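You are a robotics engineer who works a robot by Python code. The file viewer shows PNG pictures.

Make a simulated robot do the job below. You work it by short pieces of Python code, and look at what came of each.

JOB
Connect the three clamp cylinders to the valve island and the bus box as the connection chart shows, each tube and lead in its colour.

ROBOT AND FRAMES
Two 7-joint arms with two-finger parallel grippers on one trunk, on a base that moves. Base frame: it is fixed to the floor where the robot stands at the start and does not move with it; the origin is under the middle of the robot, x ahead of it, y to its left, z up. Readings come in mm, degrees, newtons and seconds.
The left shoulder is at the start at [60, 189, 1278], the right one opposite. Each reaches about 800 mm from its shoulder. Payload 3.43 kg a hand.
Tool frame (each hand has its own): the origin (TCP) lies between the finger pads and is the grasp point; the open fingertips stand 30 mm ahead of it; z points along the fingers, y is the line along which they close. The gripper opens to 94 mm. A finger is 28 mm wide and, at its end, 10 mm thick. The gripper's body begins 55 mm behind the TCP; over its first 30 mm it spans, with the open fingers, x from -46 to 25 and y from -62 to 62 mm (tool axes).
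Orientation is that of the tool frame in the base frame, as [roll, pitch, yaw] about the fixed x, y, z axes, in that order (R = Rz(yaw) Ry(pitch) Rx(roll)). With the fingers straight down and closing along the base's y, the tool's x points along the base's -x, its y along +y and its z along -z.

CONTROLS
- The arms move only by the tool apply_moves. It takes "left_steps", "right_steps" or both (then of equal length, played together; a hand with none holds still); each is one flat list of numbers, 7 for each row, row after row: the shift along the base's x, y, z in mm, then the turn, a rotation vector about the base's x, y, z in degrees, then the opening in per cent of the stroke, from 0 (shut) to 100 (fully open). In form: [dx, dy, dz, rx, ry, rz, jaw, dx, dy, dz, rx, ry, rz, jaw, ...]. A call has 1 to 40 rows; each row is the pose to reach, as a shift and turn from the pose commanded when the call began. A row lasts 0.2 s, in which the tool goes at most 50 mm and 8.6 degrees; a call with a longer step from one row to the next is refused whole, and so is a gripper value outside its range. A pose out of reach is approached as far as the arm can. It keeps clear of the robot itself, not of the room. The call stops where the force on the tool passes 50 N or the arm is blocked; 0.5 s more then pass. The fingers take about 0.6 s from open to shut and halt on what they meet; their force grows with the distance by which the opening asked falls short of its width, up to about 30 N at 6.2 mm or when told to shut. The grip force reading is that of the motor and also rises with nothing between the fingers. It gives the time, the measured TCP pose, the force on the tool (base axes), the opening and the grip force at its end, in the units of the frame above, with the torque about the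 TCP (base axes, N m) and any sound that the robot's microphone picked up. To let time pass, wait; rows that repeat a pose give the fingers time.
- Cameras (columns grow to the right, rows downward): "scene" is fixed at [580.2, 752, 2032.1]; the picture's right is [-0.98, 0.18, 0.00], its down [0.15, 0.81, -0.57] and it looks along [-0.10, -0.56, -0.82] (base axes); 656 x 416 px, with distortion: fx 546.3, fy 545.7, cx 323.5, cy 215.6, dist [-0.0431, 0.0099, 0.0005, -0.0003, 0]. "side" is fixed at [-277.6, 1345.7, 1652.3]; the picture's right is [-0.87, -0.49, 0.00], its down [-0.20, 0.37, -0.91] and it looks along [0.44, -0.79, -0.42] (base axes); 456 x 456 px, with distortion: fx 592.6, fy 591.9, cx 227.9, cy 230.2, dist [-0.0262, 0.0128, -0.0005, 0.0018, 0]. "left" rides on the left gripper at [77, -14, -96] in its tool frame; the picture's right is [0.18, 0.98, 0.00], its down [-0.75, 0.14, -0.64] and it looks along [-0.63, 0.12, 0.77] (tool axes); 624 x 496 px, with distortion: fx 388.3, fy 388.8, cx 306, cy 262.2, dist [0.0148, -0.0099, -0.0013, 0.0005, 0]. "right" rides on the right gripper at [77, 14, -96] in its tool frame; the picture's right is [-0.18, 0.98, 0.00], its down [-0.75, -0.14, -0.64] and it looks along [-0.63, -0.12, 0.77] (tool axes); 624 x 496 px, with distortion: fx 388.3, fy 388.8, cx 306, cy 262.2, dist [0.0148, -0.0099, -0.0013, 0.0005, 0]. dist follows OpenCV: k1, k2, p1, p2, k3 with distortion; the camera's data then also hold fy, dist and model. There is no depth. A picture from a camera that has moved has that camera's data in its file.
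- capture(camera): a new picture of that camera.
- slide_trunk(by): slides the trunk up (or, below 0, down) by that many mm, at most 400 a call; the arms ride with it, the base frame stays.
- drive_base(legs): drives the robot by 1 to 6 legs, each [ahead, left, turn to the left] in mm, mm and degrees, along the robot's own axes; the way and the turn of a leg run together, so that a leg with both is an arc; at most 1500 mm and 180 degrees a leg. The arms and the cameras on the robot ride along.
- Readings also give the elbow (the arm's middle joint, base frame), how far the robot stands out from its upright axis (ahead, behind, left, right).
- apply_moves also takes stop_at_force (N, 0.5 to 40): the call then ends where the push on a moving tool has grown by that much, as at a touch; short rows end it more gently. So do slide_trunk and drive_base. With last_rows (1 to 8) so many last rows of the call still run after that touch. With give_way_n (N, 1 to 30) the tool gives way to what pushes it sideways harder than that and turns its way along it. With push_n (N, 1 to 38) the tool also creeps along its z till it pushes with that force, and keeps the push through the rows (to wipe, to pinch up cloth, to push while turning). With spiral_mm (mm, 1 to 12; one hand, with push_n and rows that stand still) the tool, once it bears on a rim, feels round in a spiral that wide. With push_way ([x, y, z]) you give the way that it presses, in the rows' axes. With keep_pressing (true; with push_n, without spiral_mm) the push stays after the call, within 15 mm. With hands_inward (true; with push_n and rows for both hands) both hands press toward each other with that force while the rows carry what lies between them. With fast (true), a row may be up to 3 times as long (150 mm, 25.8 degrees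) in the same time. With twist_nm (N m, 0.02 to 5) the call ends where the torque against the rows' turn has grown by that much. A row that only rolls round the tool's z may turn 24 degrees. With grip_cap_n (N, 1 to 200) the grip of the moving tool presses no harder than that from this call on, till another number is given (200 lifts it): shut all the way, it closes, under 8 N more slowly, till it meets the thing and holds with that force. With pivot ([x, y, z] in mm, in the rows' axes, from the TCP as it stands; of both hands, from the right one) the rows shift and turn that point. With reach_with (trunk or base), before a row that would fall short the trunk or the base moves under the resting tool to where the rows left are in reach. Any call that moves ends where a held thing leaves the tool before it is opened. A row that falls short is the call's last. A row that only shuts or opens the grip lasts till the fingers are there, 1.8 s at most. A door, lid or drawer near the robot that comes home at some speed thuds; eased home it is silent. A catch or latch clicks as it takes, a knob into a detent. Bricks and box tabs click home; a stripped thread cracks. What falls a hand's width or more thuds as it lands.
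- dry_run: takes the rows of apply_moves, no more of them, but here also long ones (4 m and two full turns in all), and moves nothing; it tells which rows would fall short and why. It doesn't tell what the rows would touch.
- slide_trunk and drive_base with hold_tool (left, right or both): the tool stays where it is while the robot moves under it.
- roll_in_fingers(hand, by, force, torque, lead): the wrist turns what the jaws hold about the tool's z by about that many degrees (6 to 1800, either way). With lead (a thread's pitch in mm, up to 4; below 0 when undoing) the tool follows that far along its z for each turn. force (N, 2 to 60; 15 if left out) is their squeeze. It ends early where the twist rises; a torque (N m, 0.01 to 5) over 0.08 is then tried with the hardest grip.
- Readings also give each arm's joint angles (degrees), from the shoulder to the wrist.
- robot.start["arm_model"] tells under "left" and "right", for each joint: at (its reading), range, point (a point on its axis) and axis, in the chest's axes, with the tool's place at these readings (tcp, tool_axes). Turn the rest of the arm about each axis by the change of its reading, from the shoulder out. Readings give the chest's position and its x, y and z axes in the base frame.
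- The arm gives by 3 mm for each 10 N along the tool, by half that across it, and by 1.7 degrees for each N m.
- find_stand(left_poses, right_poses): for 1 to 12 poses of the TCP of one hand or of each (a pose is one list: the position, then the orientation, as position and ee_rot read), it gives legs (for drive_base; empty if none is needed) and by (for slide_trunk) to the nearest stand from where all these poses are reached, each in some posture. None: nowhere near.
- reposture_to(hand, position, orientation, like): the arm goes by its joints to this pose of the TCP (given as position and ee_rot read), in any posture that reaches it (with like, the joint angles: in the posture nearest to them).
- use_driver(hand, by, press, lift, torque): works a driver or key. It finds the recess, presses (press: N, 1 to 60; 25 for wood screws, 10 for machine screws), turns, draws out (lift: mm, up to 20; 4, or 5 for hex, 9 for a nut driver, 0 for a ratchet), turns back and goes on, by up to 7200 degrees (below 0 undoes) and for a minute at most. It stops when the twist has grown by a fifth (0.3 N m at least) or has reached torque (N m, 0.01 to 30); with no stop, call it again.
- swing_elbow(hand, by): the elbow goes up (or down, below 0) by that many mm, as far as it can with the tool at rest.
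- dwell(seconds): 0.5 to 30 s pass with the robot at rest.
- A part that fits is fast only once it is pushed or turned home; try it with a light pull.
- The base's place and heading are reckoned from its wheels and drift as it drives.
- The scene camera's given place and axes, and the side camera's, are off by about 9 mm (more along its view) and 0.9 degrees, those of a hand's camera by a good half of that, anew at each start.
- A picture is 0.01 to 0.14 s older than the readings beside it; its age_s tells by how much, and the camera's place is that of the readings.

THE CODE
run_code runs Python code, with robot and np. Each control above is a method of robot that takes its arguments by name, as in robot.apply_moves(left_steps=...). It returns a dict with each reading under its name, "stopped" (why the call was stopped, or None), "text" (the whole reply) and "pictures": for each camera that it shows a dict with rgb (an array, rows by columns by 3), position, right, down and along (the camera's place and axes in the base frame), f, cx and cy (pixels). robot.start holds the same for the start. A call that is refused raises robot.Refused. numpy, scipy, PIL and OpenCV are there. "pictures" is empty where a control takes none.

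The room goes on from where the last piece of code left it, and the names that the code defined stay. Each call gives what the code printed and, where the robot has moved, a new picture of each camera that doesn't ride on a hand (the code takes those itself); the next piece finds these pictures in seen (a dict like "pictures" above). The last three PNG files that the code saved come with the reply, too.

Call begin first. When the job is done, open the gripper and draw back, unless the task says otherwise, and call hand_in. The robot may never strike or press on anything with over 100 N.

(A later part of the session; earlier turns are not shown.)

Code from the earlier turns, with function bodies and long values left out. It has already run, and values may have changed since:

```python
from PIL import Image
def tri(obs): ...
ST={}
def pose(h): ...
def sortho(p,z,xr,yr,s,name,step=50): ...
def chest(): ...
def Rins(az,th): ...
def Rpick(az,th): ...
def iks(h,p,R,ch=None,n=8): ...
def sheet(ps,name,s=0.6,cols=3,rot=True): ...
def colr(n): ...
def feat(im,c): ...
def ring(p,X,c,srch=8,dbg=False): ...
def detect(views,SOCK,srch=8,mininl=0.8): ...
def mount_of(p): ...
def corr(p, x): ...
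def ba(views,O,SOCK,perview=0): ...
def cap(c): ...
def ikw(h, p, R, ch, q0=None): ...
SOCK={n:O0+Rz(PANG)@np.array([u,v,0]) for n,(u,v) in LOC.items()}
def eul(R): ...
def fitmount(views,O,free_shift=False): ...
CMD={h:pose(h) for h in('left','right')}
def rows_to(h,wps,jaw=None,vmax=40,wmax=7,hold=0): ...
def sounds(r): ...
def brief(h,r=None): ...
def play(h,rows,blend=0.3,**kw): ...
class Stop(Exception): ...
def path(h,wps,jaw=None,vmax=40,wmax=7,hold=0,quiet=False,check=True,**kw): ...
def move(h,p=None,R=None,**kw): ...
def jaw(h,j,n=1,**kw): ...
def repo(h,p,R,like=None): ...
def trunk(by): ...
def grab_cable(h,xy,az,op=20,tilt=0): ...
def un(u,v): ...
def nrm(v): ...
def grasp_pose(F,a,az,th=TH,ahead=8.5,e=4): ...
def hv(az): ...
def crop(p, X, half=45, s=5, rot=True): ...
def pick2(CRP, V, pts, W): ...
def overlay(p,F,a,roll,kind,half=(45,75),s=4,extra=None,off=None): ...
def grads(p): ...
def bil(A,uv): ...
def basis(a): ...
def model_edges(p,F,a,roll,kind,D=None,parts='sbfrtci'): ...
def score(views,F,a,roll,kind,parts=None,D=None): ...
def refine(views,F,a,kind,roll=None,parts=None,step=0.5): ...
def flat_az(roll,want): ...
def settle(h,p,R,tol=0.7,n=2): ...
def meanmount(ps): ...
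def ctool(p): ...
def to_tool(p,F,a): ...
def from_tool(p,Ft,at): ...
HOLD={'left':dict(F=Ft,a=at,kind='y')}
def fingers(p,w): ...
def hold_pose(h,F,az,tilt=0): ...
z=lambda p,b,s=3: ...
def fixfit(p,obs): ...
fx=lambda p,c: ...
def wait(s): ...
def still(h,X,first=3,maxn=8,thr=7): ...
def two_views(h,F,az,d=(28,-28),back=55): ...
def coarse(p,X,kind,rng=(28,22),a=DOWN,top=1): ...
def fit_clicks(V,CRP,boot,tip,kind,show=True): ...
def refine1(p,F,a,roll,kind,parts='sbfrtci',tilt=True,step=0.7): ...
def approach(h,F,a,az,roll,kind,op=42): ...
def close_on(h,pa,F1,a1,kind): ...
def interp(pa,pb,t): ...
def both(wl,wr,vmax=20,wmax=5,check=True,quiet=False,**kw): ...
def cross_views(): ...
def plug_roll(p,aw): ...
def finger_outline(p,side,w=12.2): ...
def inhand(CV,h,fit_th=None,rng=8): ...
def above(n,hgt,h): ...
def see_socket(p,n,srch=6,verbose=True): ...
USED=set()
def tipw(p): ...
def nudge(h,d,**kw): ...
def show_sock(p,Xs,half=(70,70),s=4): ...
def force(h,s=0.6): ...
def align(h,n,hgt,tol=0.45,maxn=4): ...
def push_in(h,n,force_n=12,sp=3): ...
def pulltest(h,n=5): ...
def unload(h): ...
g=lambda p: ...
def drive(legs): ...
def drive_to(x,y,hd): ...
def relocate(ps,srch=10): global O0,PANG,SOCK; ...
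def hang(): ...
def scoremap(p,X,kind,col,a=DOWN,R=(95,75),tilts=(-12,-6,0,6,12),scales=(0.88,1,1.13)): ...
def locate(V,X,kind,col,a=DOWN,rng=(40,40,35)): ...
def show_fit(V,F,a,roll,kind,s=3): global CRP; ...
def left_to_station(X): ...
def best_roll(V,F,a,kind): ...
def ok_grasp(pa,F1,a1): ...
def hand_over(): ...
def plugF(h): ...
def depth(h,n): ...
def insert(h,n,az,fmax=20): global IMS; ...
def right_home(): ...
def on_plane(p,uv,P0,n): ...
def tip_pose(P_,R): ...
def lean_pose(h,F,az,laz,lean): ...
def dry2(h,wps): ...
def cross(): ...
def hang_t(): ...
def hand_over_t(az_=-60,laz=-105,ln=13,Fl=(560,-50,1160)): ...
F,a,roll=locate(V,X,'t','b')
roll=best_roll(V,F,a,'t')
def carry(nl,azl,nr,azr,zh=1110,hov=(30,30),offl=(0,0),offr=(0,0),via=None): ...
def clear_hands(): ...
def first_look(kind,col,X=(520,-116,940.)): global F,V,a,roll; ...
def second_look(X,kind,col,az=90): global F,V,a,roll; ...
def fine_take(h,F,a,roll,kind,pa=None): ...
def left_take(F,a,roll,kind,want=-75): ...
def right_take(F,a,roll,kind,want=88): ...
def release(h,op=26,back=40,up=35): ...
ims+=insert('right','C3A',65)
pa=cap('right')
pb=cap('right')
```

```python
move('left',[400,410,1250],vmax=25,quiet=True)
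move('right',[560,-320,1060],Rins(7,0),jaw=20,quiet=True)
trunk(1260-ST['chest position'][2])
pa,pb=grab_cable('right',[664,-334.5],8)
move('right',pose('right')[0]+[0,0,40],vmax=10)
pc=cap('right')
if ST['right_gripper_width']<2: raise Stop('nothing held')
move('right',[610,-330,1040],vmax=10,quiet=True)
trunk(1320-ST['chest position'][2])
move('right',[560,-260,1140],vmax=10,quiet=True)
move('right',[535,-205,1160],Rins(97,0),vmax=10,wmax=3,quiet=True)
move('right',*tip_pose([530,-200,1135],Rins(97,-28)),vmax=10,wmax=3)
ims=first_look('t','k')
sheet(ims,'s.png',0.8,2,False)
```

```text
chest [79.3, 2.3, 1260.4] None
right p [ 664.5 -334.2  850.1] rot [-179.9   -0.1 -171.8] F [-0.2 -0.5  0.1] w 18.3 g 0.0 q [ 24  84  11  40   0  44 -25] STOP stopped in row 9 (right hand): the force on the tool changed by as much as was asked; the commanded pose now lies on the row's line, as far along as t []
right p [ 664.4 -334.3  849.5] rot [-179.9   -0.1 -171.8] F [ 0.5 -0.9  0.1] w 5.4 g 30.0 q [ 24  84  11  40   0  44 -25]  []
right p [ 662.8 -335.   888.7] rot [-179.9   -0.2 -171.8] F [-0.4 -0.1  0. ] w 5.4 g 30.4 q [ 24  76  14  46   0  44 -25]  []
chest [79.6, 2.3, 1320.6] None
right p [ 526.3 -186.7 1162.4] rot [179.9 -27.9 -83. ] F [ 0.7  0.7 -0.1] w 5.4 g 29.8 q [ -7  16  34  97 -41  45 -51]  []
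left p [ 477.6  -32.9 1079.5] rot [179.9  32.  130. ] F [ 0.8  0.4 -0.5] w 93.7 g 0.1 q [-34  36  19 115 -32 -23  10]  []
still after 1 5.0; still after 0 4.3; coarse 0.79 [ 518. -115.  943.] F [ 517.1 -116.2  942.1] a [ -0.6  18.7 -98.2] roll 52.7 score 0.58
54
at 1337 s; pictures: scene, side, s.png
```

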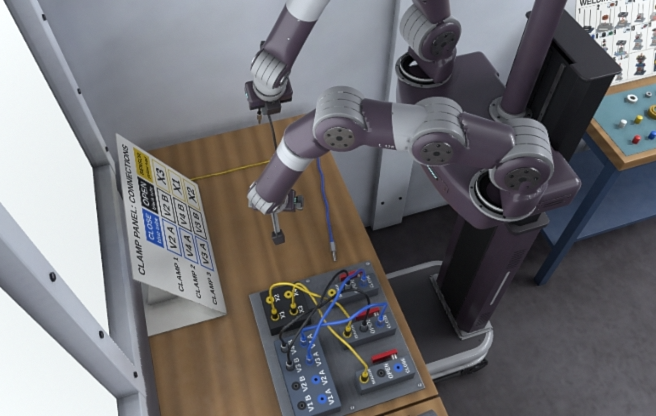

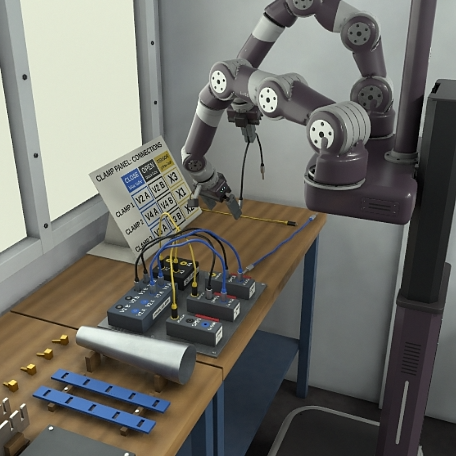

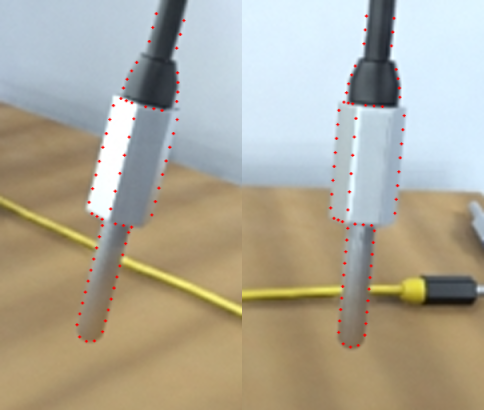

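```python
im0=left_take(F,a,roll,'t')
X=hand_over_t()+[-5,-5,-2]
sheet([im0]+second_look(X,'t','k'),'s.png',0.7,3,False)
```

```text
az -66
left p [ 512.1 -111.8  979.6] rot [175.7  22.1 112.2] F [0.2 0.  0.9] w 39.9 g 0.1 q [-42  67  -1  94 -78  -8  47]  
still after 2 6.4; in tool [ 9.1  0.1 37.2] [52.9 -0.  84.8] score 0.59 clear 3.6
in tool [ 9.1  0.1 37.2] score 0.59 clear 3.6
left p [ 512.1 -112.   978.5] rot [175.3  22.2 112.1] F [-0.4 -0.2  0.6] w 11.7 g 29.9 q [-42  66   1  93 -74  -8  43]  []
left p [ 550.8  -47.  1196.4] rot [170.3  22.5 115.7] F [ 0.3 -1.  -0.4] w 11.7 g 30.3 q [ -34   42  -14  111 -163  -18  129]  []
right p [ 525.4 -185.4 1144.6] rot [-179.9    0.3  -82.9] F [0.6 0.6 1.9] w 5.4 g 29.9 q [  8  17  28 101   0  33 -98]  
right p [ 525.1 -185.7 1144.3] rot [-180.     0.3  -82.9] F [0.3 0.1 0.9] w 42.0 g 0.1 q [  8  17  28 101   0  33 -99]  []
right p [ 489.6 -285.7 1029.5] rot [ 179.8   32.1 -115. ] F [ 0.   0.6 -0.4] w 42.0 g 0.0 q [  43   40   30   99 -116  -36   18]  []
still after 4 5.1; still after 3 6.5; coarse 0.86 [ 528.8 -158.2  884.7] F [ 528.6 -157.9  884.1] a [  1.   -5.2 -99.9] roll 29.0 score 0.54
26 [ 527.8 -155.2  885.7]
at 1403 s; pictures: scene, side, s.png
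```

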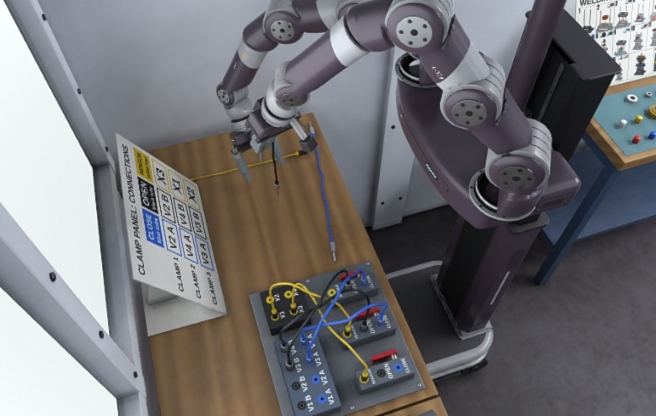

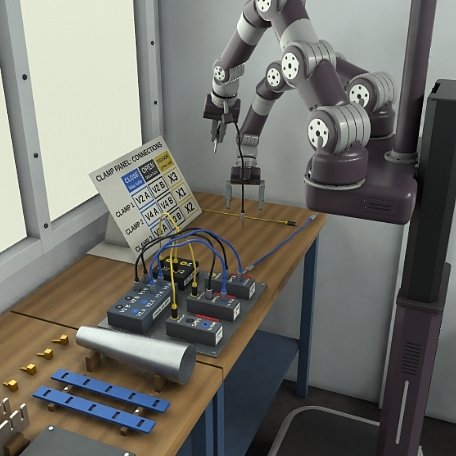

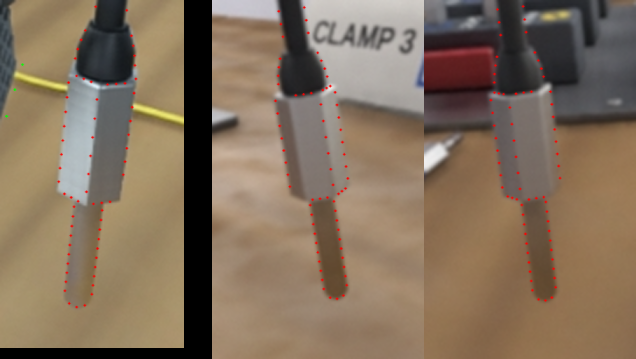

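```python
im0=right_take(F,a,roll,'t')
CV,ims=cross()
sheet([im0]+ims,'s2.png',0.7,5,False)
def go_left():
    both([hold_pose('left',[560,-20,1135],-45)],[hold_pose('right',[520,-150,1135],45)],vmax=15,quiet=True)
    r=drive([[-55,0,0]])
    if r['stopped']: raise Stop(r['stopped'])
    r=drive([[0,265,0]])
    if r['stopped']: raise Stop(r['stopped'])
go_left()
print(ST['chest position'])
sheet([cap('left'),cap('right')],'s.png',0.9,2)
```

```text
az 86
right p [ 526.2 -167.4  919.8] rot [-178.9   29.2  -93.4] F [ 0.5  0.5 -1.1] w 39.8 g 0.1 q [  21   59   32   81 -111  -31   13]  
still after 0 3.5; in tool [ 8.  -0.3 36.2] [52.9  0.4 84.8] score 0.53 clear 2.1
in tool [ 8.  -0.3 36.2] score 0.53 clear 2.1
still after 0 2.0; in tool [ 9.3  0.1 37.6] score 0.52 clear 4.0
right p [ 527.3 -168.7  922.6] rot [-179.    29.1  -93.5] F [ 0.1  0.4 -0.5] w 11.8 g 30.0 q [  21   59   32   81 -112  -31   13]  []
left p [ 530.9  -10.9 1037.2] rot [180.   32.  135.2] F [ 0.7  0.  -0.2] w 11.7 g 30.3 q [-28  51  10 108 -33 -23  11]  []
right p [ 530.4 -153.  1037.3] rot [-179.9   31.6 -134.7] F [-0.8 -0.5 -0.1] w 11.8 g 29.7 q [ 17  24  52  97 -66 -28  13]  
left x [-1.1  0.2  0.7  0.4  0.2 -0. ] score 0.43 F [ 9.8  0.7 36.2] th 33.0 ay -0.001 clear 3.0
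right x [ 3.1 -0.5  0.   0.1 -0.3  0.3] score 0.47 F [ 7.4  0.  40.4] th 32.2 ay 0.017 clear 5.3
base [20.7, -6.8, 7.1] None []
base [-12.1, 257.9, 7.1] None []
[-9.2, 256.7, 1325.2]
at 1433 s; pictures: scene, side, s2.png, s.png
```

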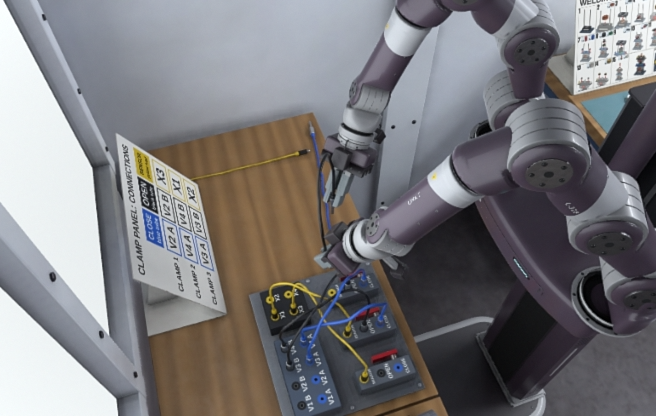

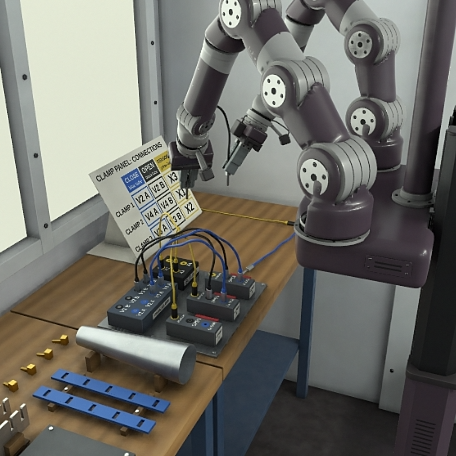

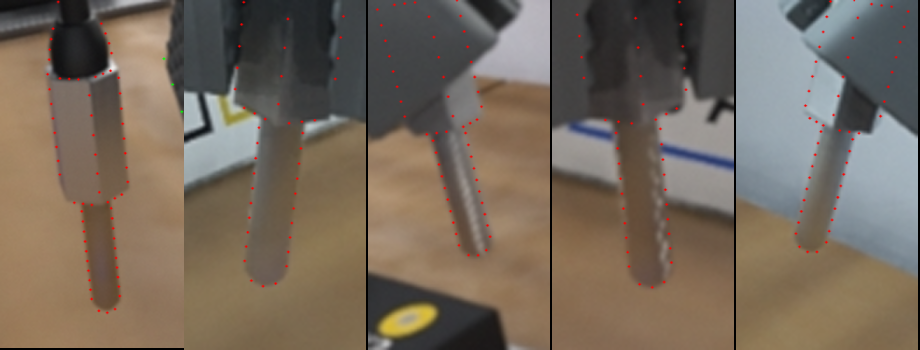

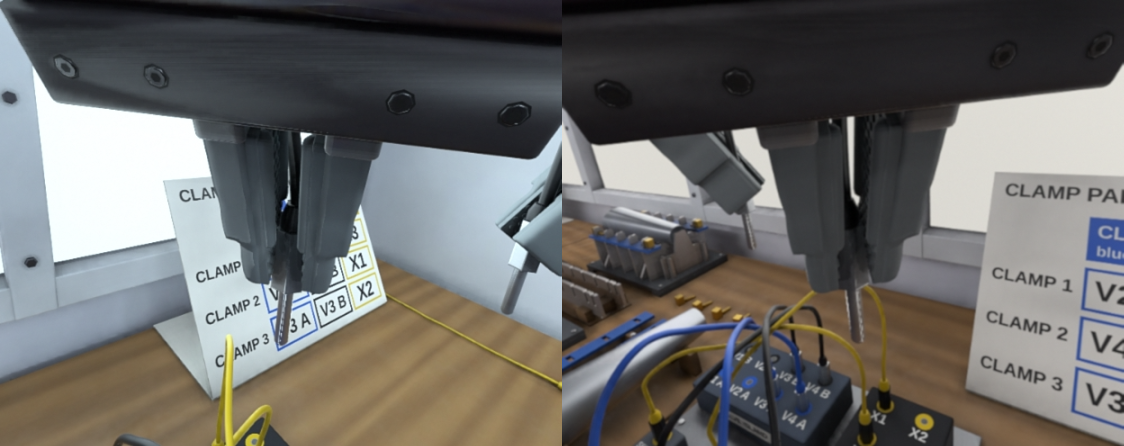

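```python
def at_h(n,z): X=SOCK[n].copy(); X[2]=z; return X
both([hold_pose('left',at_h('V2B',1135),-68)],[hold_pose('right',at_h('C1B',1135),18)],vmax=18,wmax=4,quiet=True)
both([hold_pose('left',above('V2B',70,'left')+[0,10,0],-68)],[hold_pose('right',above('C1B',70,'right'),18)],vmax=12)
pl,pr=cap('left'),cap('right'); relocate([pl,pr],8)
sheet([pl,pr],'s.png',1,2)
```

```text
left p [ 559.9  395.3 1002.6] rot [179.7  32.8 111.9] F [ 0.5  0.6 -0.5] w 11.7 g 30.2 q [  -2   73    2   71 -123  -38   59]  []
right p [ 364.1  378.4 1005.7] rot [-178.8   32.1 -159.8] F [ 0.3 -0.4 -0.5] w 11.8 g 30.2 q [-48  38  42  94  44 -28 -10]  
few rings 1
at 1443 s; pictures: scene, side, s.png
```

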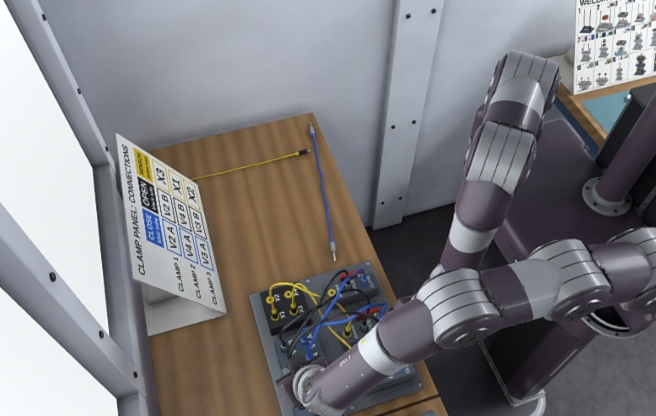

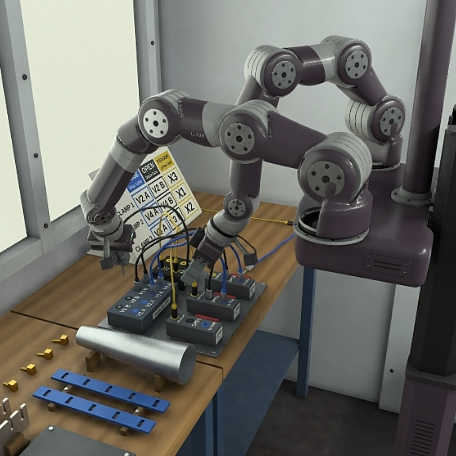

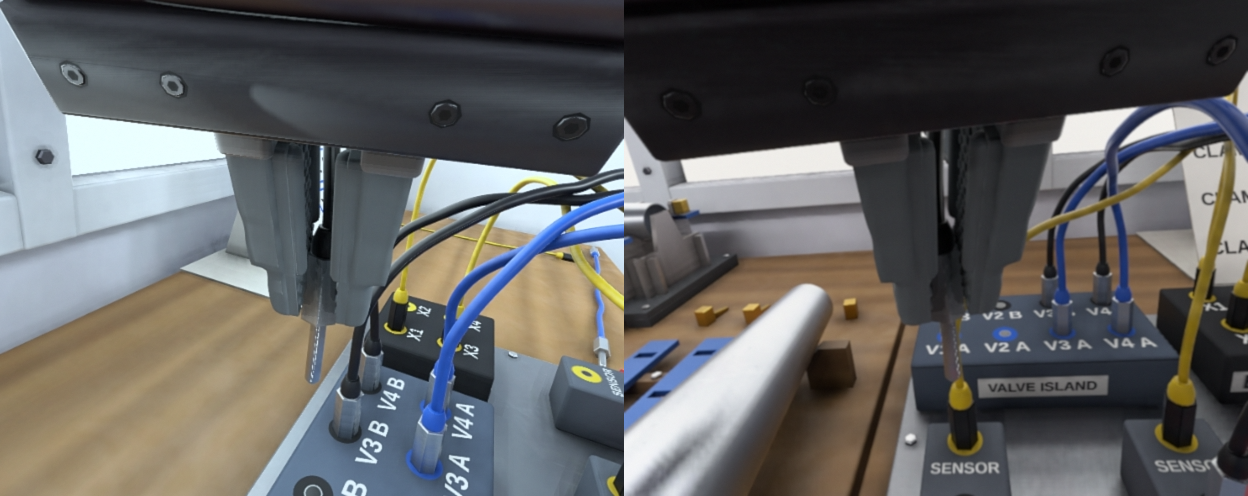

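```python
sdc=fx(seen['side'],'side')
print('pipe far top',tri([(pr,un(184,284)),(sdc,(83,326))]))
print([(n,np.round(d['X']-SOCK[n],1)) for v,n,d in detect([pl,pr],{k:X for k,X in SOCK.items() if k not in USED},8,0.6)])
both([hold_pose('left',above('V2B',32,'left')+[0,6,0],-68)],[hold_pose('right',above('C1B',32,'right'),18)],vmax=8,stop_at_force=8)
pl,pr=cap('left'),cap('right'); relocate([pl,pr],8)
sheet([pl,pr],'s.png',0.8,2)
Image.fromarray(z(cap('side'),(60,200,220,380),4)).save('s2.png')
```

```text
pipe far top (array([553.6, 550.9, 894.9]), [1.1, 1.1])
[('C3S', array([-0.8,  1.2,  0. ])), ('V2A', array([-1.9,  0.9,  0. ]))]
left p [560.5 390.  966.3] rot [179.7  32.8 111.9] F [0.1 0.2 0.4] w 11.7 g 29.8 q [  -3   79    2   66 -121  -37   58]  []
right p [364.2 376.1 968.2] rot [-178.7   32.1 -159.8] F [ 0.1 -0.3 -1.2] w 11.8 g 30.2 q [-48  45  44  88  41 -29  -6]  
panel shift [-0.5  1.3 -0.1] rings 3 rms 0.4
at 1445 s; pictures: scene, side, s.png, s2.png
```

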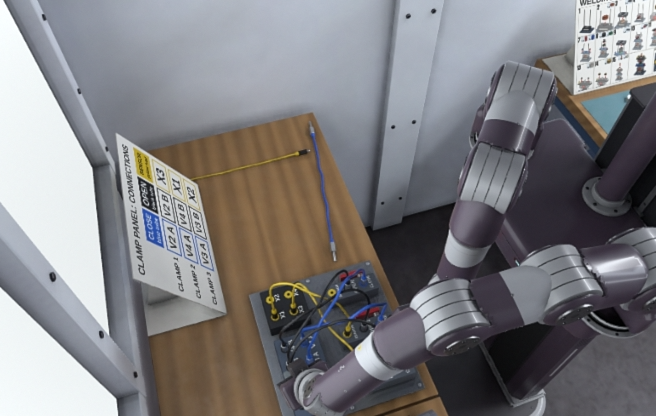

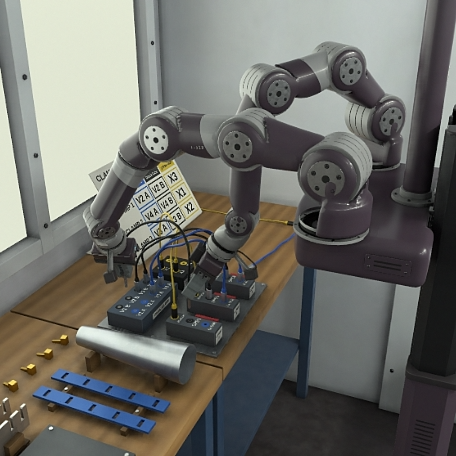

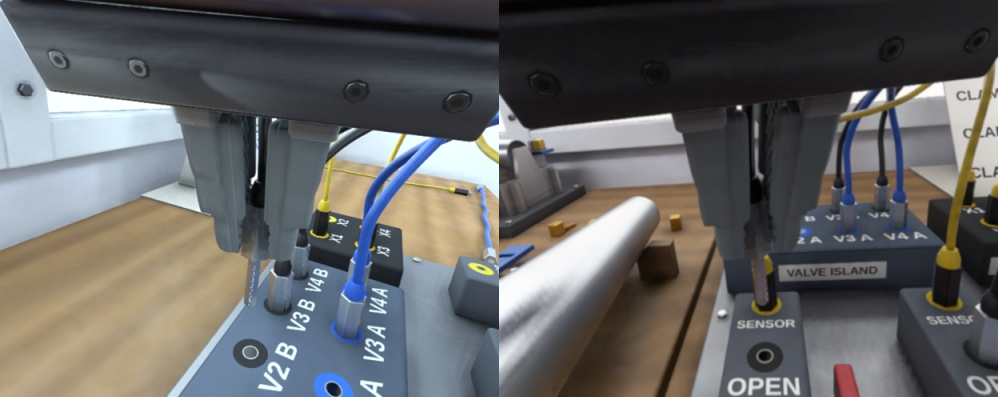

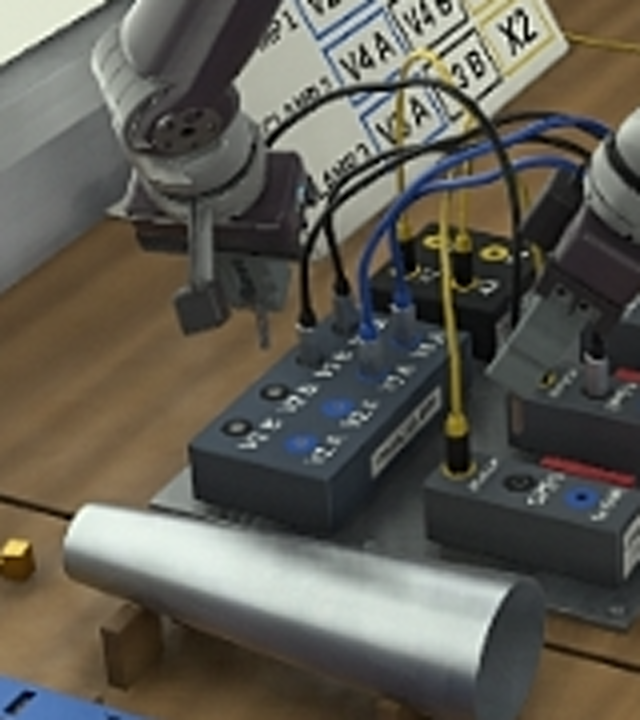

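```python
at=HOLD['right']['a'].copy(); at[1]=0.01; HOLD['right']['a']=nrm(at)
ims=insert('left','V2B',-68)
move('left',CMD['left'][0]+[-15,35,90],vmax=15)
ims+=insert('right','C1B',18)
sheet(ims,'s.png',1,3,False)
```

```text
rings [('V2A', [-1.3, -3.3]), ('V2B', [-1.1, -3.1])] shift [-1.3 -2.9  0.3]
 off [ 2.5 -0.2  7. ] off [ 0.2  0.1 -0.5]
 rings [('V2A', [-2.4, -0.3]), ('V2B', [-2.5, -0.1])] shift [-2.4 -0.4 -0.2]
 off [0.2 0.1 4.5] off [0.5 0.3 0.6]
left p [558.4 384.9 913.7] rot [-179.7   32.9  112.1] F [-0.1  0.   0.2] w 11.7 g 30.2 q [  -3   89    2   57 -121  -37   58] STOP stopped in row 2 (left hand): it sank and bears again, or is held from two sides; the commanded pose is now the measured one []
['left_mean force: [0.11, 1.41, 3.43]', 'the left tool went since the first touch: [0.4, 0.1, -8.9]']
tip-socket [ -0.4   1.1 -19.8]
left p [559.2 384.8 905.5] rot [-180.    33.3  111.8] F [-3.2 -1.2 13. ] w 11.7 g 29.9 q [  -3   92    1   54 -122  -38   59]  ['heard: snap']
unloaded [ 0.8 -2.8  4.1]
tip-socket [ -0.1   0.9 -29.4]
pull test True 0.0 []
left p [558.8 384.5 905.5] rot [179.8  32.8 112. ] F [ 0.2 -0.1  0.2] w 24.9 g 0.1 q [  -3   90    2   56 -121  -37   58]  []
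left p [ 528.9  458.2 1030.1] rot [179.9  33.1 111.9] F [ 0.5 -0.4  0.4] w 24.9 g 0.0 q [   6   64    6   79 -123  -40   51]  []
 rings [('C1B', [-0.6, -0.3])] shift [-0.6 -0.3 -0. ]
 off [-0.   1.   7.5] off [0.8 0.2 0.6]
 rings [('C1B', [-2.1, 0.8])] shift [-2.   0.8 -0.1]
 off [0.8 0.2 5.6] off [ 0.3 -0.5 -0.7]
right p [364.3 377.  914.3] rot [ 179.6   32.4 -163.3] F [-2.   2.5 -1.8] w 11.8 g 29.9 q [-48  55  45  78  39 -31  -1] STOP stopped in row 2 (right hand): it sank and bears again, or is held from two sides; the commanded pose is now the measured one []
['right_mean force: [0.49, -0.65, 6.47]', 'the right tool went since the first touch: [1.6, -0.5, -4.2]']
tip-socket [  1.3   0.  -21.6]
right p [363.6 377.8 905.1] rot [ 179.5   32.7 -163.3] F [-1.   0.8 -0.9] w 11.8 g 30.0 q [-48  57  44  77  40 -32  -1] STOP stopped in row 16 (right hand): the force on the tool changed by as much as was asked; the commanded pose now lies on the row's line, as far along as  ['heard: snap']
unloaded [-2.3  2.8 -0.7]
tip-socket [  0.9   0.2 -30.8]
pull test True 0.0 []
right p [363.6 377.3 905.3] rot [ 179.7   32.7 -163.3] F [0.4 0.7 0. ] w 25.1 g 0.0 q [-48  57  44  77  40 -32  -1]  []
at 1496 s; pictures: scene, side, s.png
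```

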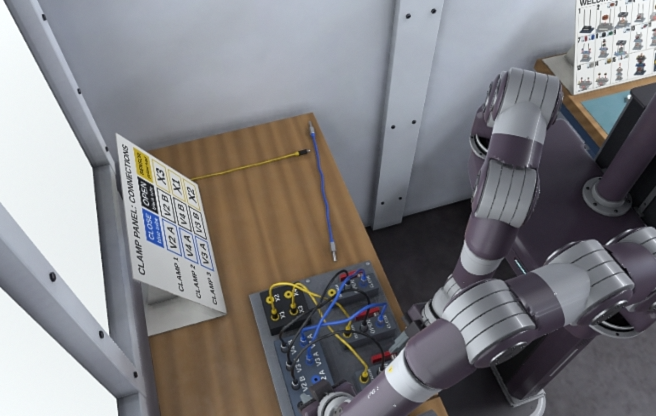

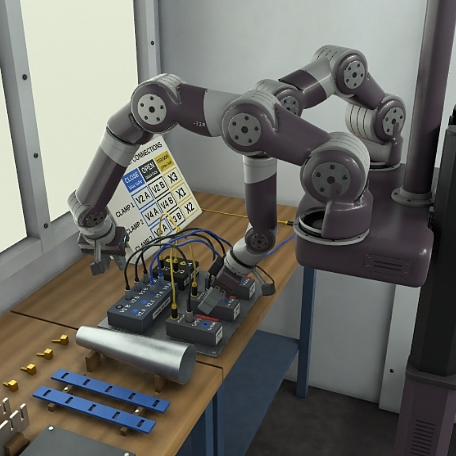

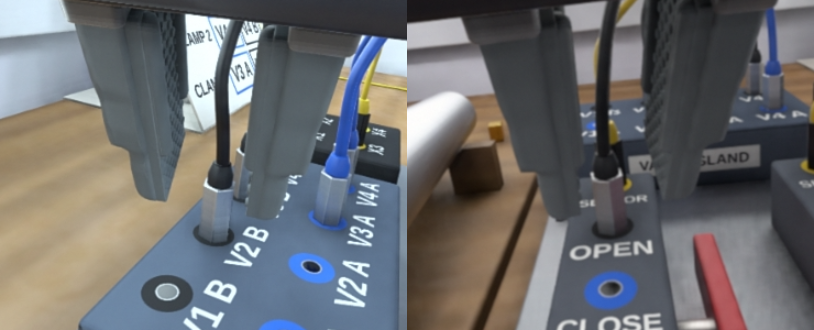

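```python
def go_back():
    p=CMD['right'][0]
    move('right',p+[-25,-10,90],vmax=12,stop_at_force=6,quiet=True)
    move('left',[480,520,1170],Rins(-50,33),vmax=20,quiet=True)
    move('right',[p[0]-5,p[1]-30,1160],vmax=15,quiet=True)
    move('right',[400,110,1160],Rins(55,32),vmax=20,quiet=True)
    move('left',[340,620,1190],Rins(-35,35),vmax=20,quiet=True)
    r=drive([[0,-265,0]])
    if r['stopped']: raise Stop(r['stopped'])
    r=drive([[55,0,0]])
    if r['stopped']: raise Stop(r['stopped'])
go_back()
right_home()
move('right',[400,-200,1020],Rins(7,0),jaw=100)
pa=cap('right'); sortho(pa,823,(330,500),(-470,60),2,'o.png')
```

```text
base [21.0, -2.4, 7.5] None []
base [72.3, 3.7, 7.8] None []
right p [ 519.9 -170.7 1019.4] rot [179.7   0.1 -83. ] F [-0.4 -0.2  1.5] w 25.1 g 0.1 q [  7  41  27  99   1  13 -97]  []
right p [ 400.8 -200.3 1021.9] rot [ 179.7   -0.1 -173.2] F [ 0.4 -0.1 -0.1] w 93.8 g 0.0 q [ 14  27  44 114  -2  -6 -10]  []
at 1521 s; pictures: scene, side, o.png
```

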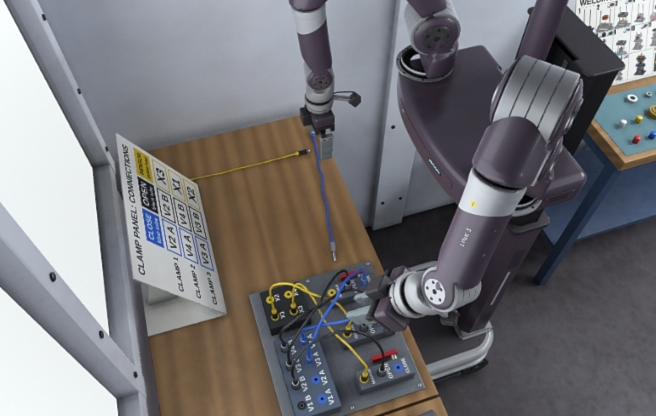

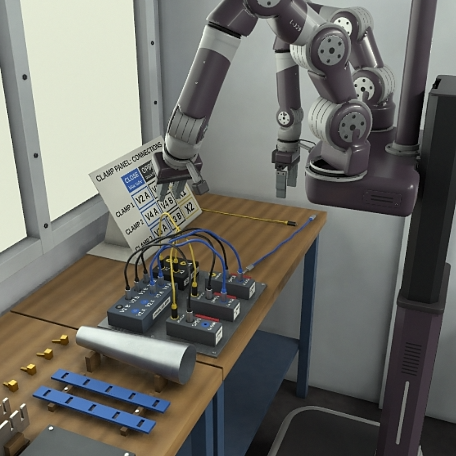

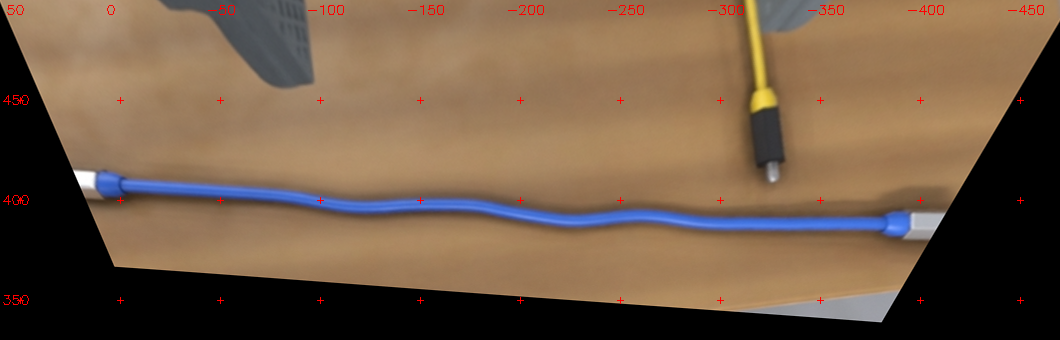

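```python
pa,pb=grab_cable('right',[394.5,-191],83)
move('right',pose('right')[0]+[5,0,40],vmax=10)
move('right',[430,-190,980],vmax=10,quiet=True)
hang_t()
ims=first_look('t','b')
sheet(ims,'s.png',0.8,2,False)
```

```text
right p [ 395.7 -190.9  849.8] rot [-179.9   -0.2  -96.8] F [0.6 0.9 0.1] w 18.6 g 0.1 q [ 11  62  50  84   1 -16 -88] STOP stopped in row 9 (right hand): the force on the tool changed by as much as was asked; the commanded pose now lies on the row's line, as far along as t []
right p [ 395.2 -191.2  849.8] rot [180.   -0.2 -96.9] F [-0.4 -2.1  3.6] w 5.3 g 30.0 q [ 12  62  50  84   1 -16 -88]  []
right p [ 399.9 -192.3  889.7] rot [-179.9   -0.2  -96.8] F [-0.3 -0.3  0. ] w 5.3 g 30.1 q [ 12  53  51  91   1 -15 -88]  []
right p [ 528.4 -184.6 1161. ] rot [180.  -27.9 -83.1] F [ 1.1  0.6 -0.6] w 5.3 g 29.7 q [ -6  17  38  94 -43  43 -49]  []
left p [ 475.8  -35.  1079.4] rot [179.6  32.  129.8] F [ 1.2 -0.7 -1.2] w 93.9 g 0.2 q [-35  27  40  99 -36 -20  14]  []
still after 0 4.7; still after 0 4.8; coarse 0.83 [ 526. -114.  942.] F [ 524.4 -111.2  942.4] a [ -2.9  19.5 -98. ] roll 55.4 score 0.54
56
at 1556 s; pictures: scene, side, s.png
```

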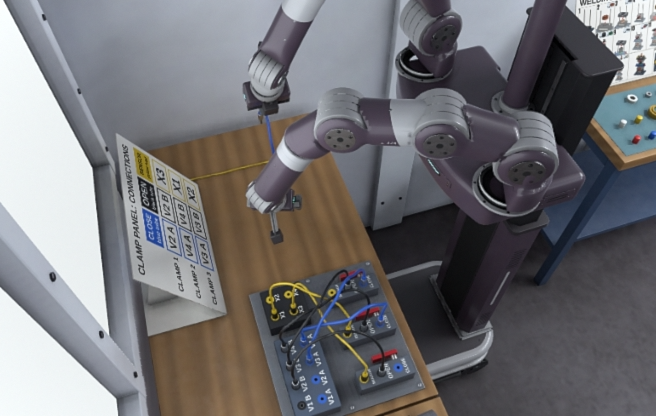

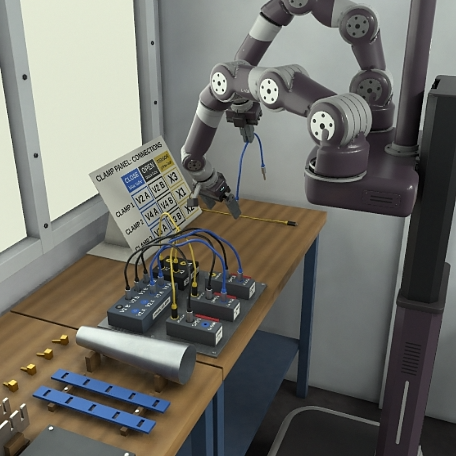

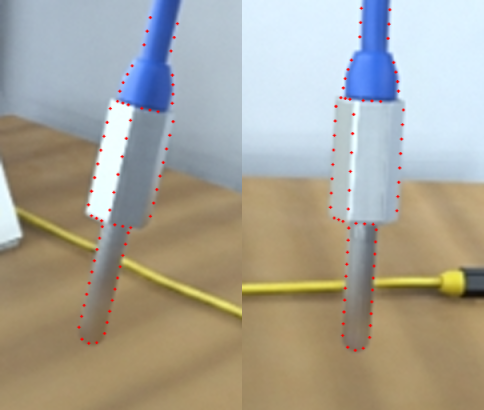

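```python
im0=left_take(F,a,roll,'t')
X=hand_over_t()+[-5,-5,-2]
sheet([im0]+second_look(X,'t','b'),'s.png',0.7,3,False)
```

```text
az -64
left p [ 519.7 -106.7  980.2] rot [176.4  21.1 114.6] F [0.1 0.3 0.8] w 39.3 g 0.0 q [-41  70   0  89 -94  -8  64]  
still after 0 5.2; in tool [ 9.1  1.2 37.6] [53.2 -0.3 84.7] score 0.57 clear 3.8
in tool [ 9.1  1.2 37.6] score 0.57 clear 3.8
left p [ 519.3 -106.3  980.3] rot [176.4  21.  114.6] F [ 0.6 -0.4 -0.3] w 11.7 g 30.0 q [-41  70   0  89 -94  -8  64]  []
left p [ 552.   -46.5 1198.7] rot [170.4  22.4 115.4] F [ 0.4  0.7 -1.1] w 11.7 g 29.8 q [ -34   44  -13  110 -160  -17  126]  []
right p [ 523.7 -183.6 1146.7] rot [-180.     0.2  -83.1] F [0.5 0.8 2.2] w 5.3 g 29.9 q [  9  18  32  99   1  31 -99]  
right p [ 525.  -184.4 1146.2] rot [179.8   0.4 -83.1] F [-0.2  0.6  0.2] w 41.8 g 0.1 q [  9  18  32  99   1  32 -99]  []
right p [ 490.3 -284.7 1030.2] rot [ 179.8   31.7 -115.1] F [ 0.2  0.3 -0.1] w 41.8 g 0.0 q [  44   49   20  104 -113  -34   14]  []
still after 7 4.0; still after 0 6.4; coarse 0.94 [ 529.2 -152.1  886.3] F [ 528.6 -152.2  886.1] a [  -0.8   -2.1 -100. ] roll 29.9 score 0.53
28 [ 528.2 -155.1  886.3]
at 1617 s; pictures: scene, side, s.png
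```

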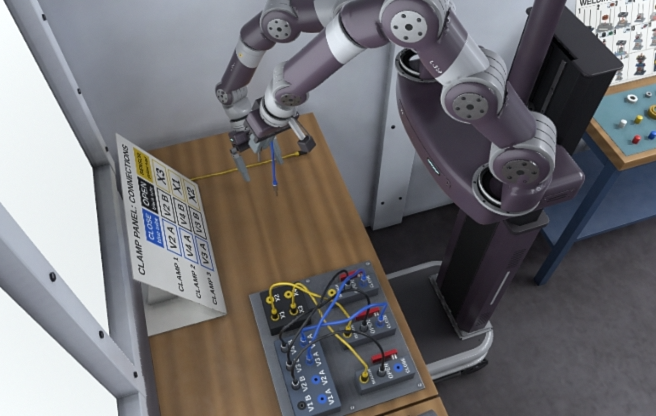

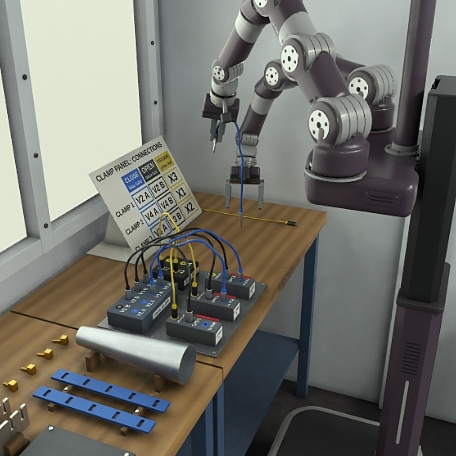

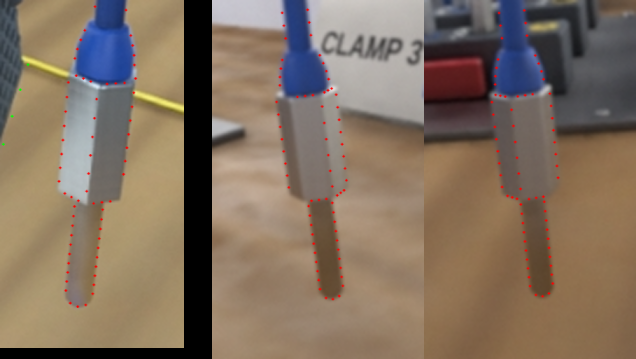

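```python
im0=right_take(F,a,roll,'t')
CV,ims=cross()
sheet([im0]+ims,'s2.png',0.7,5,False)
go_left()
off=np.array([-2,40,0.])
both([hold_pose('left',at_h('V2A',1135)+off,-82)],[hold_pose('right',at_h('C1A',1135)+[0,10,0],18)],vmax=18,wmax=4,quiet=True)
both([hold_pose('left',above('V2A',20,'left')+off,-82)],[hold_pose('right',above('C1A',30,'right'),18)],vmax=10,stop_at_force=8)
pl,pr=cap('left'),cap('right'); relocate([pl,pr],8)
sheet([pl,pr],'s.png',0.9,2)
```

```text
az 88
right p [ 528.2 -163.6  922.9] rot [179.3  30.8 -92.3] F [-0.7 -0.3 -0.5] w 39.7 g 0.1 q [  22   69   20   84 -114  -33   14]  
still after 1 6.0; in tool [ 8.7 -0.9 37.8] [53.   0.1 84.8] score 0.51 clear 3.8
in tool [ 8.7 -0.9 37.8] score 0.51 clear 3.8
right p [ 529.9 -164.9  922.8] rot [179.8  30.8 -91.9] F [0.1 0.2 0.1] w 11.9 g 29.4 q [  22   69   20   84 -113  -33   13]  []
left p [ 530.9  -10.5 1036.4] rot [179.9  32.3 135. ] F [-0.2  0.3  0.3] w 11.7 g 30.7 q [-29  50  18 101 -33 -23  10]  []
right p [ 531.9 -154.4 1036.5] rot [-179.9   31.9 -134.7] F [ 1.  -0.5 -0.9] w 11.9 g 29.9 q [ 18  35  40 103 -59 -31   4]  
left x [ 0.6 -0.3  0.6  0.2 -0.3  0. ] score 0.45 F [ 8.6  0.6 37.9] th 32.7 ay 0.0 clear 3.7
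right x [-1.  -0.6  0.5 -0.7  0.2  0.3] score 0.5 F [ 9.   0.5 36.3] th 30.1 ay 0.015 clear 3.0
base [21.0, -1.5, 7.6] None []
base [-15.3, 258.6, 7.5] None []
left p [516.4 422.5 955.6] rot [-179.9   32.7   98.4] F [0.4 0.1 1. ] w 11.7 g 30.1 q [   1   85   -4   69 -128  -43   46]  []
right p [328.  375.  965.1] rot [-178.8   30.1 -159.7] F [-0.1  0.1  0.1] w 11.9 g 30.0 q [-51  46  45  90  40 -31  -1]  
panel shift [-3.9  1.6  0.1] rings 3 rms 0.15
at 1658 s; pictures: scene, side, s2.png, s.png
```

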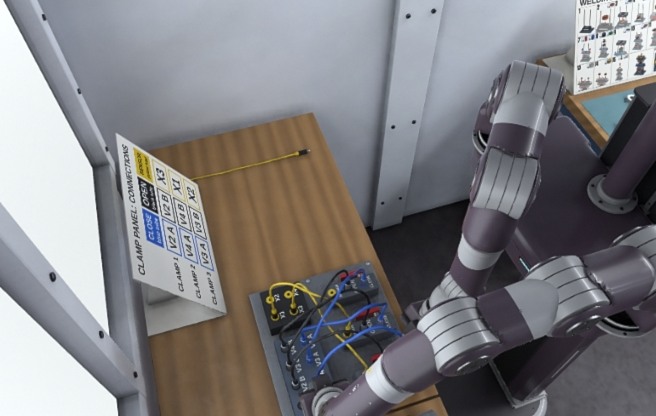

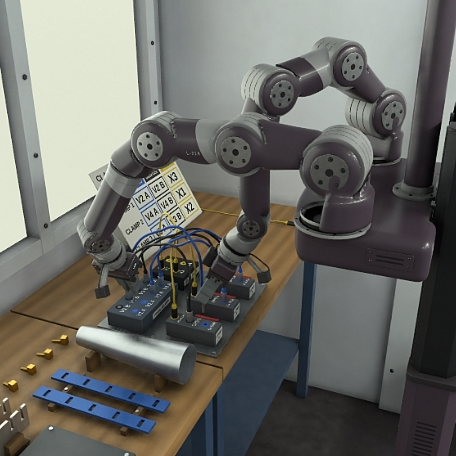

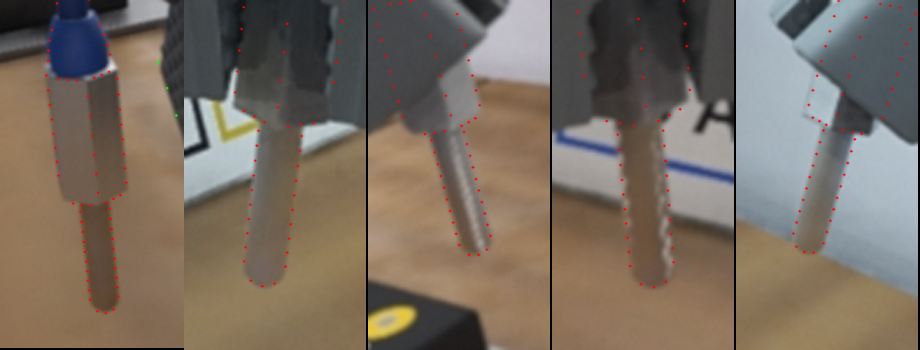

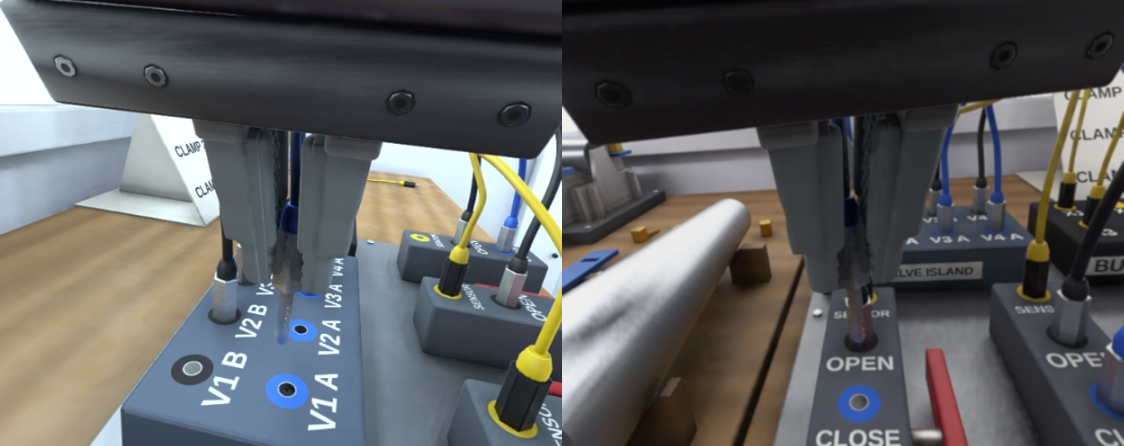

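```python
ims=insert('left','V2A',-82)
move('left',CMD['left'][0]+[-10,35,90],vmax=15)
ims+=insert('right','C1A',18)
sheet(ims,'s.png',1,3,False)
```

```text
rings [('V1B', [2.3, -1.8]), ('V2A', [2.1, -2.2])] shift [ 2.  -1.5  0.6]
 off [-0.7  0.1  5.9] off [ 0.4 -0.   0.2]
 rings [('V1B', [0.8, -2.5]), ('V2A', [0.5, -2.9])] shift [ 0.3 -2.   0.8]
 off [ 0.3 -0.   5.2] off [-0.1 -0.1  0.7]
left p [515.6 384.1 915.4] rot [-179.7   32.9   97.9] F [-0.6  0.2  1.5] w 11.7 g 30.0 q [  -3   92   -4   63 -125  -42   48] STOP stopped in row 2 (left hand): it sank and bears again, or is held from two sides; the commanded pose is now the measured one []
['left_mean force: [0.39, 0.53, 2.98]', 'the left tool went since the first touch: [0.4, 0.1, -8.4]']
tip-socket [ -0.    0.8 -19.3]
left p [514.8 384.5 906. ] rot [-179.9   33.2   97.8] F [-4.4 -0.6 17.2] w 11.7 g 30.0 q [  -3   95   -4   59 -126  -42   48]  ['heard: snap']
unloaded [ 1.3 -2.8  2.3]
tip-socket [  0.2   0.3 -29.4]
pull test True 0.1 []
left p [516.3 385.5 905. ] rot [-179.9   32.8   98. ] F [ 0.  -0.3 -0.8] w 25.0 g 0.0 q [  -3   94   -4   60 -125  -42   48]  []
left p [ 499.   460.8 1031.7] rot [-179.9   32.8   98. ] F [0.1 0.8 0.2] w 25.0 g 0.0 q [   6   70   -1   81 -131  -46   45]  []
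 rings [('C1A', [-0.4, -0.8])] shift [-0.4 -0.8 -0. ]
 off [0.7 0.4 7. ] off [-0.2 -0.3 -0.3]
 rings [('C1A', [-0.0, -0.9])] shift [-0.  -0.9 -0. ]
 off [-0.2 -0.3  4.7] off [0.1 0.9 0.3] off [-1.  -0.   0.7]
right p [324.  375.6 911.3] rot [-179.5   31.  -160.3] F [-1.   0.6 -4.8] w 11.9 g 30.1 q [-52  57  46  80  37 -34   3] STOP stopped in row 2 (right hand): it sank and bears again, or is held from two sides; the commanded pose is now the measured one []
['right_mean force: [-1.5, -0.28, 4.35]', 'the right tool went since the first touch: [-0.7, -0.9, -12.1]']
tip-socket [ -0.7   0.1 -23. ]
right p [322.6 375.7 905.2] rot [-179.3   31.6 -160.2] F [-0.8 -3.9 15.8] w 11.9 g 30.2 q [-52  59  46  79  38 -34   3]  ['heard: snap']
unloaded [2.  1.3 2.5]
no rings
tip-socket [  0.8   0.3 -28.4]
pull test True 0.1 []
right p [322.2 375.7 905.5] rot [-179.4   31.3 -160.2] F [0.4 0.5 0.6] w 25.1 g 0.0 q [-52  58  46  79  37 -34   4]  []
at 1700 s; pictures: scene, side, s.png
```

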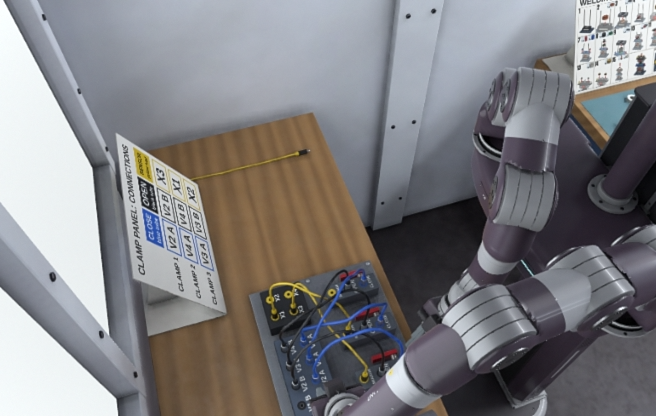

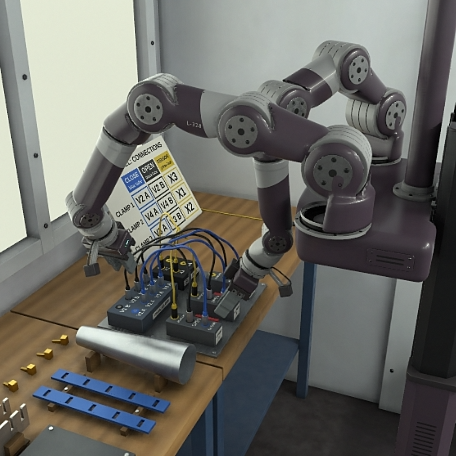

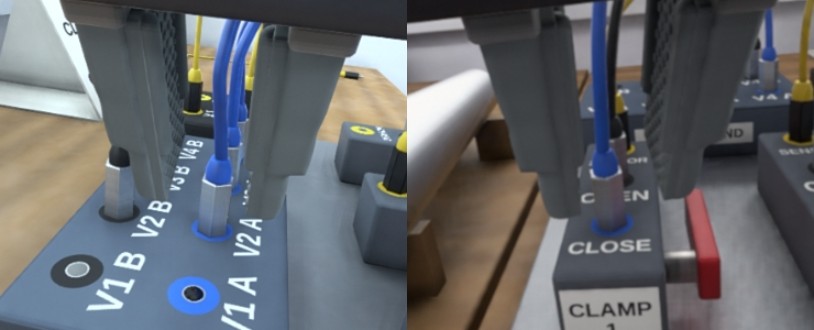

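```python
move('left',[470,540,1170],Rins(-50,33),vmax=20,quiet=True)
p=CMD['right'][0]; print(p)
move('right',p+[-5,-5,70],vmax=10,stop_at_force=6)
move('right',[300,350,1160],Rins(25,22),vmax=12,stop_at_force=6)
move('right',[400,110,1160],Rins(55,32),vmax=20,quiet=True)
move('left',[340,620,1190],Rins(-35,35),vmax=20,quiet=True)
r=drive([[0,-265,0]])
if not r['stopped']: r=drive([[62,0,0]])
move('right',[500,30,1040],Rins(92,15),jaw=100,vmax=25)
pa=cap('right'); relocate([pa],8)
sheet([pa],'s.png',1.3,1)
right_home()
move('right',[540,-300,1020],Rins(7,0),jaw=100)
pb=cap('right'); sortho(pb,823,(480,900),(-400,-200),1.6,'o.png')
```

```text
[284.9 362.2 940.1]
right p [ 280.9  356.7 1009.7] rot [-179.4   31.3 -160.2] F [0. 1. 0.] w 25.1 g 0.0 q [-58  34  49 102  41 -35   6]  []
right p [ 298.6  350.4 1160.3] rot [ 180.    21.6 -155.3] F [-0.4  0.1  0.8] w 25.1 g 0.0 q [-48  24   9 132  72 -12 -42]  []
base [24.4, -2.7, 7.8] None []
base [83.4, 8.4, 7.9] None []
right p [ 495.4   30.7 1042.2] rot [179.9  15.1 -87.7] F [-0.2 -0.7  0.9] w 93.8 g 0.0 q [ -16   51    6  112 -108  -15   41]  []
panel shift [ 3.1 -0.5  0.1] rings 3 rms 0.06
right p [ 520.3 -168.7 1019.9] rot [179.8  -0.1 -83.1] F [ 1.1 -1.4  0.3] w 93.8 g 0.0 q [  7  38  34  96   0  12 -96]  []
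right p [ 540.  -300.3 1019.4] rot [ 179.7    0.  -173.3] F [-0.1 -0.5  0.8] w 93.8 g 0.2 q [ 27  44  30  88   1  19 -27]  []
at 1731 s; pictures: scene, side, s.png, o.png
```

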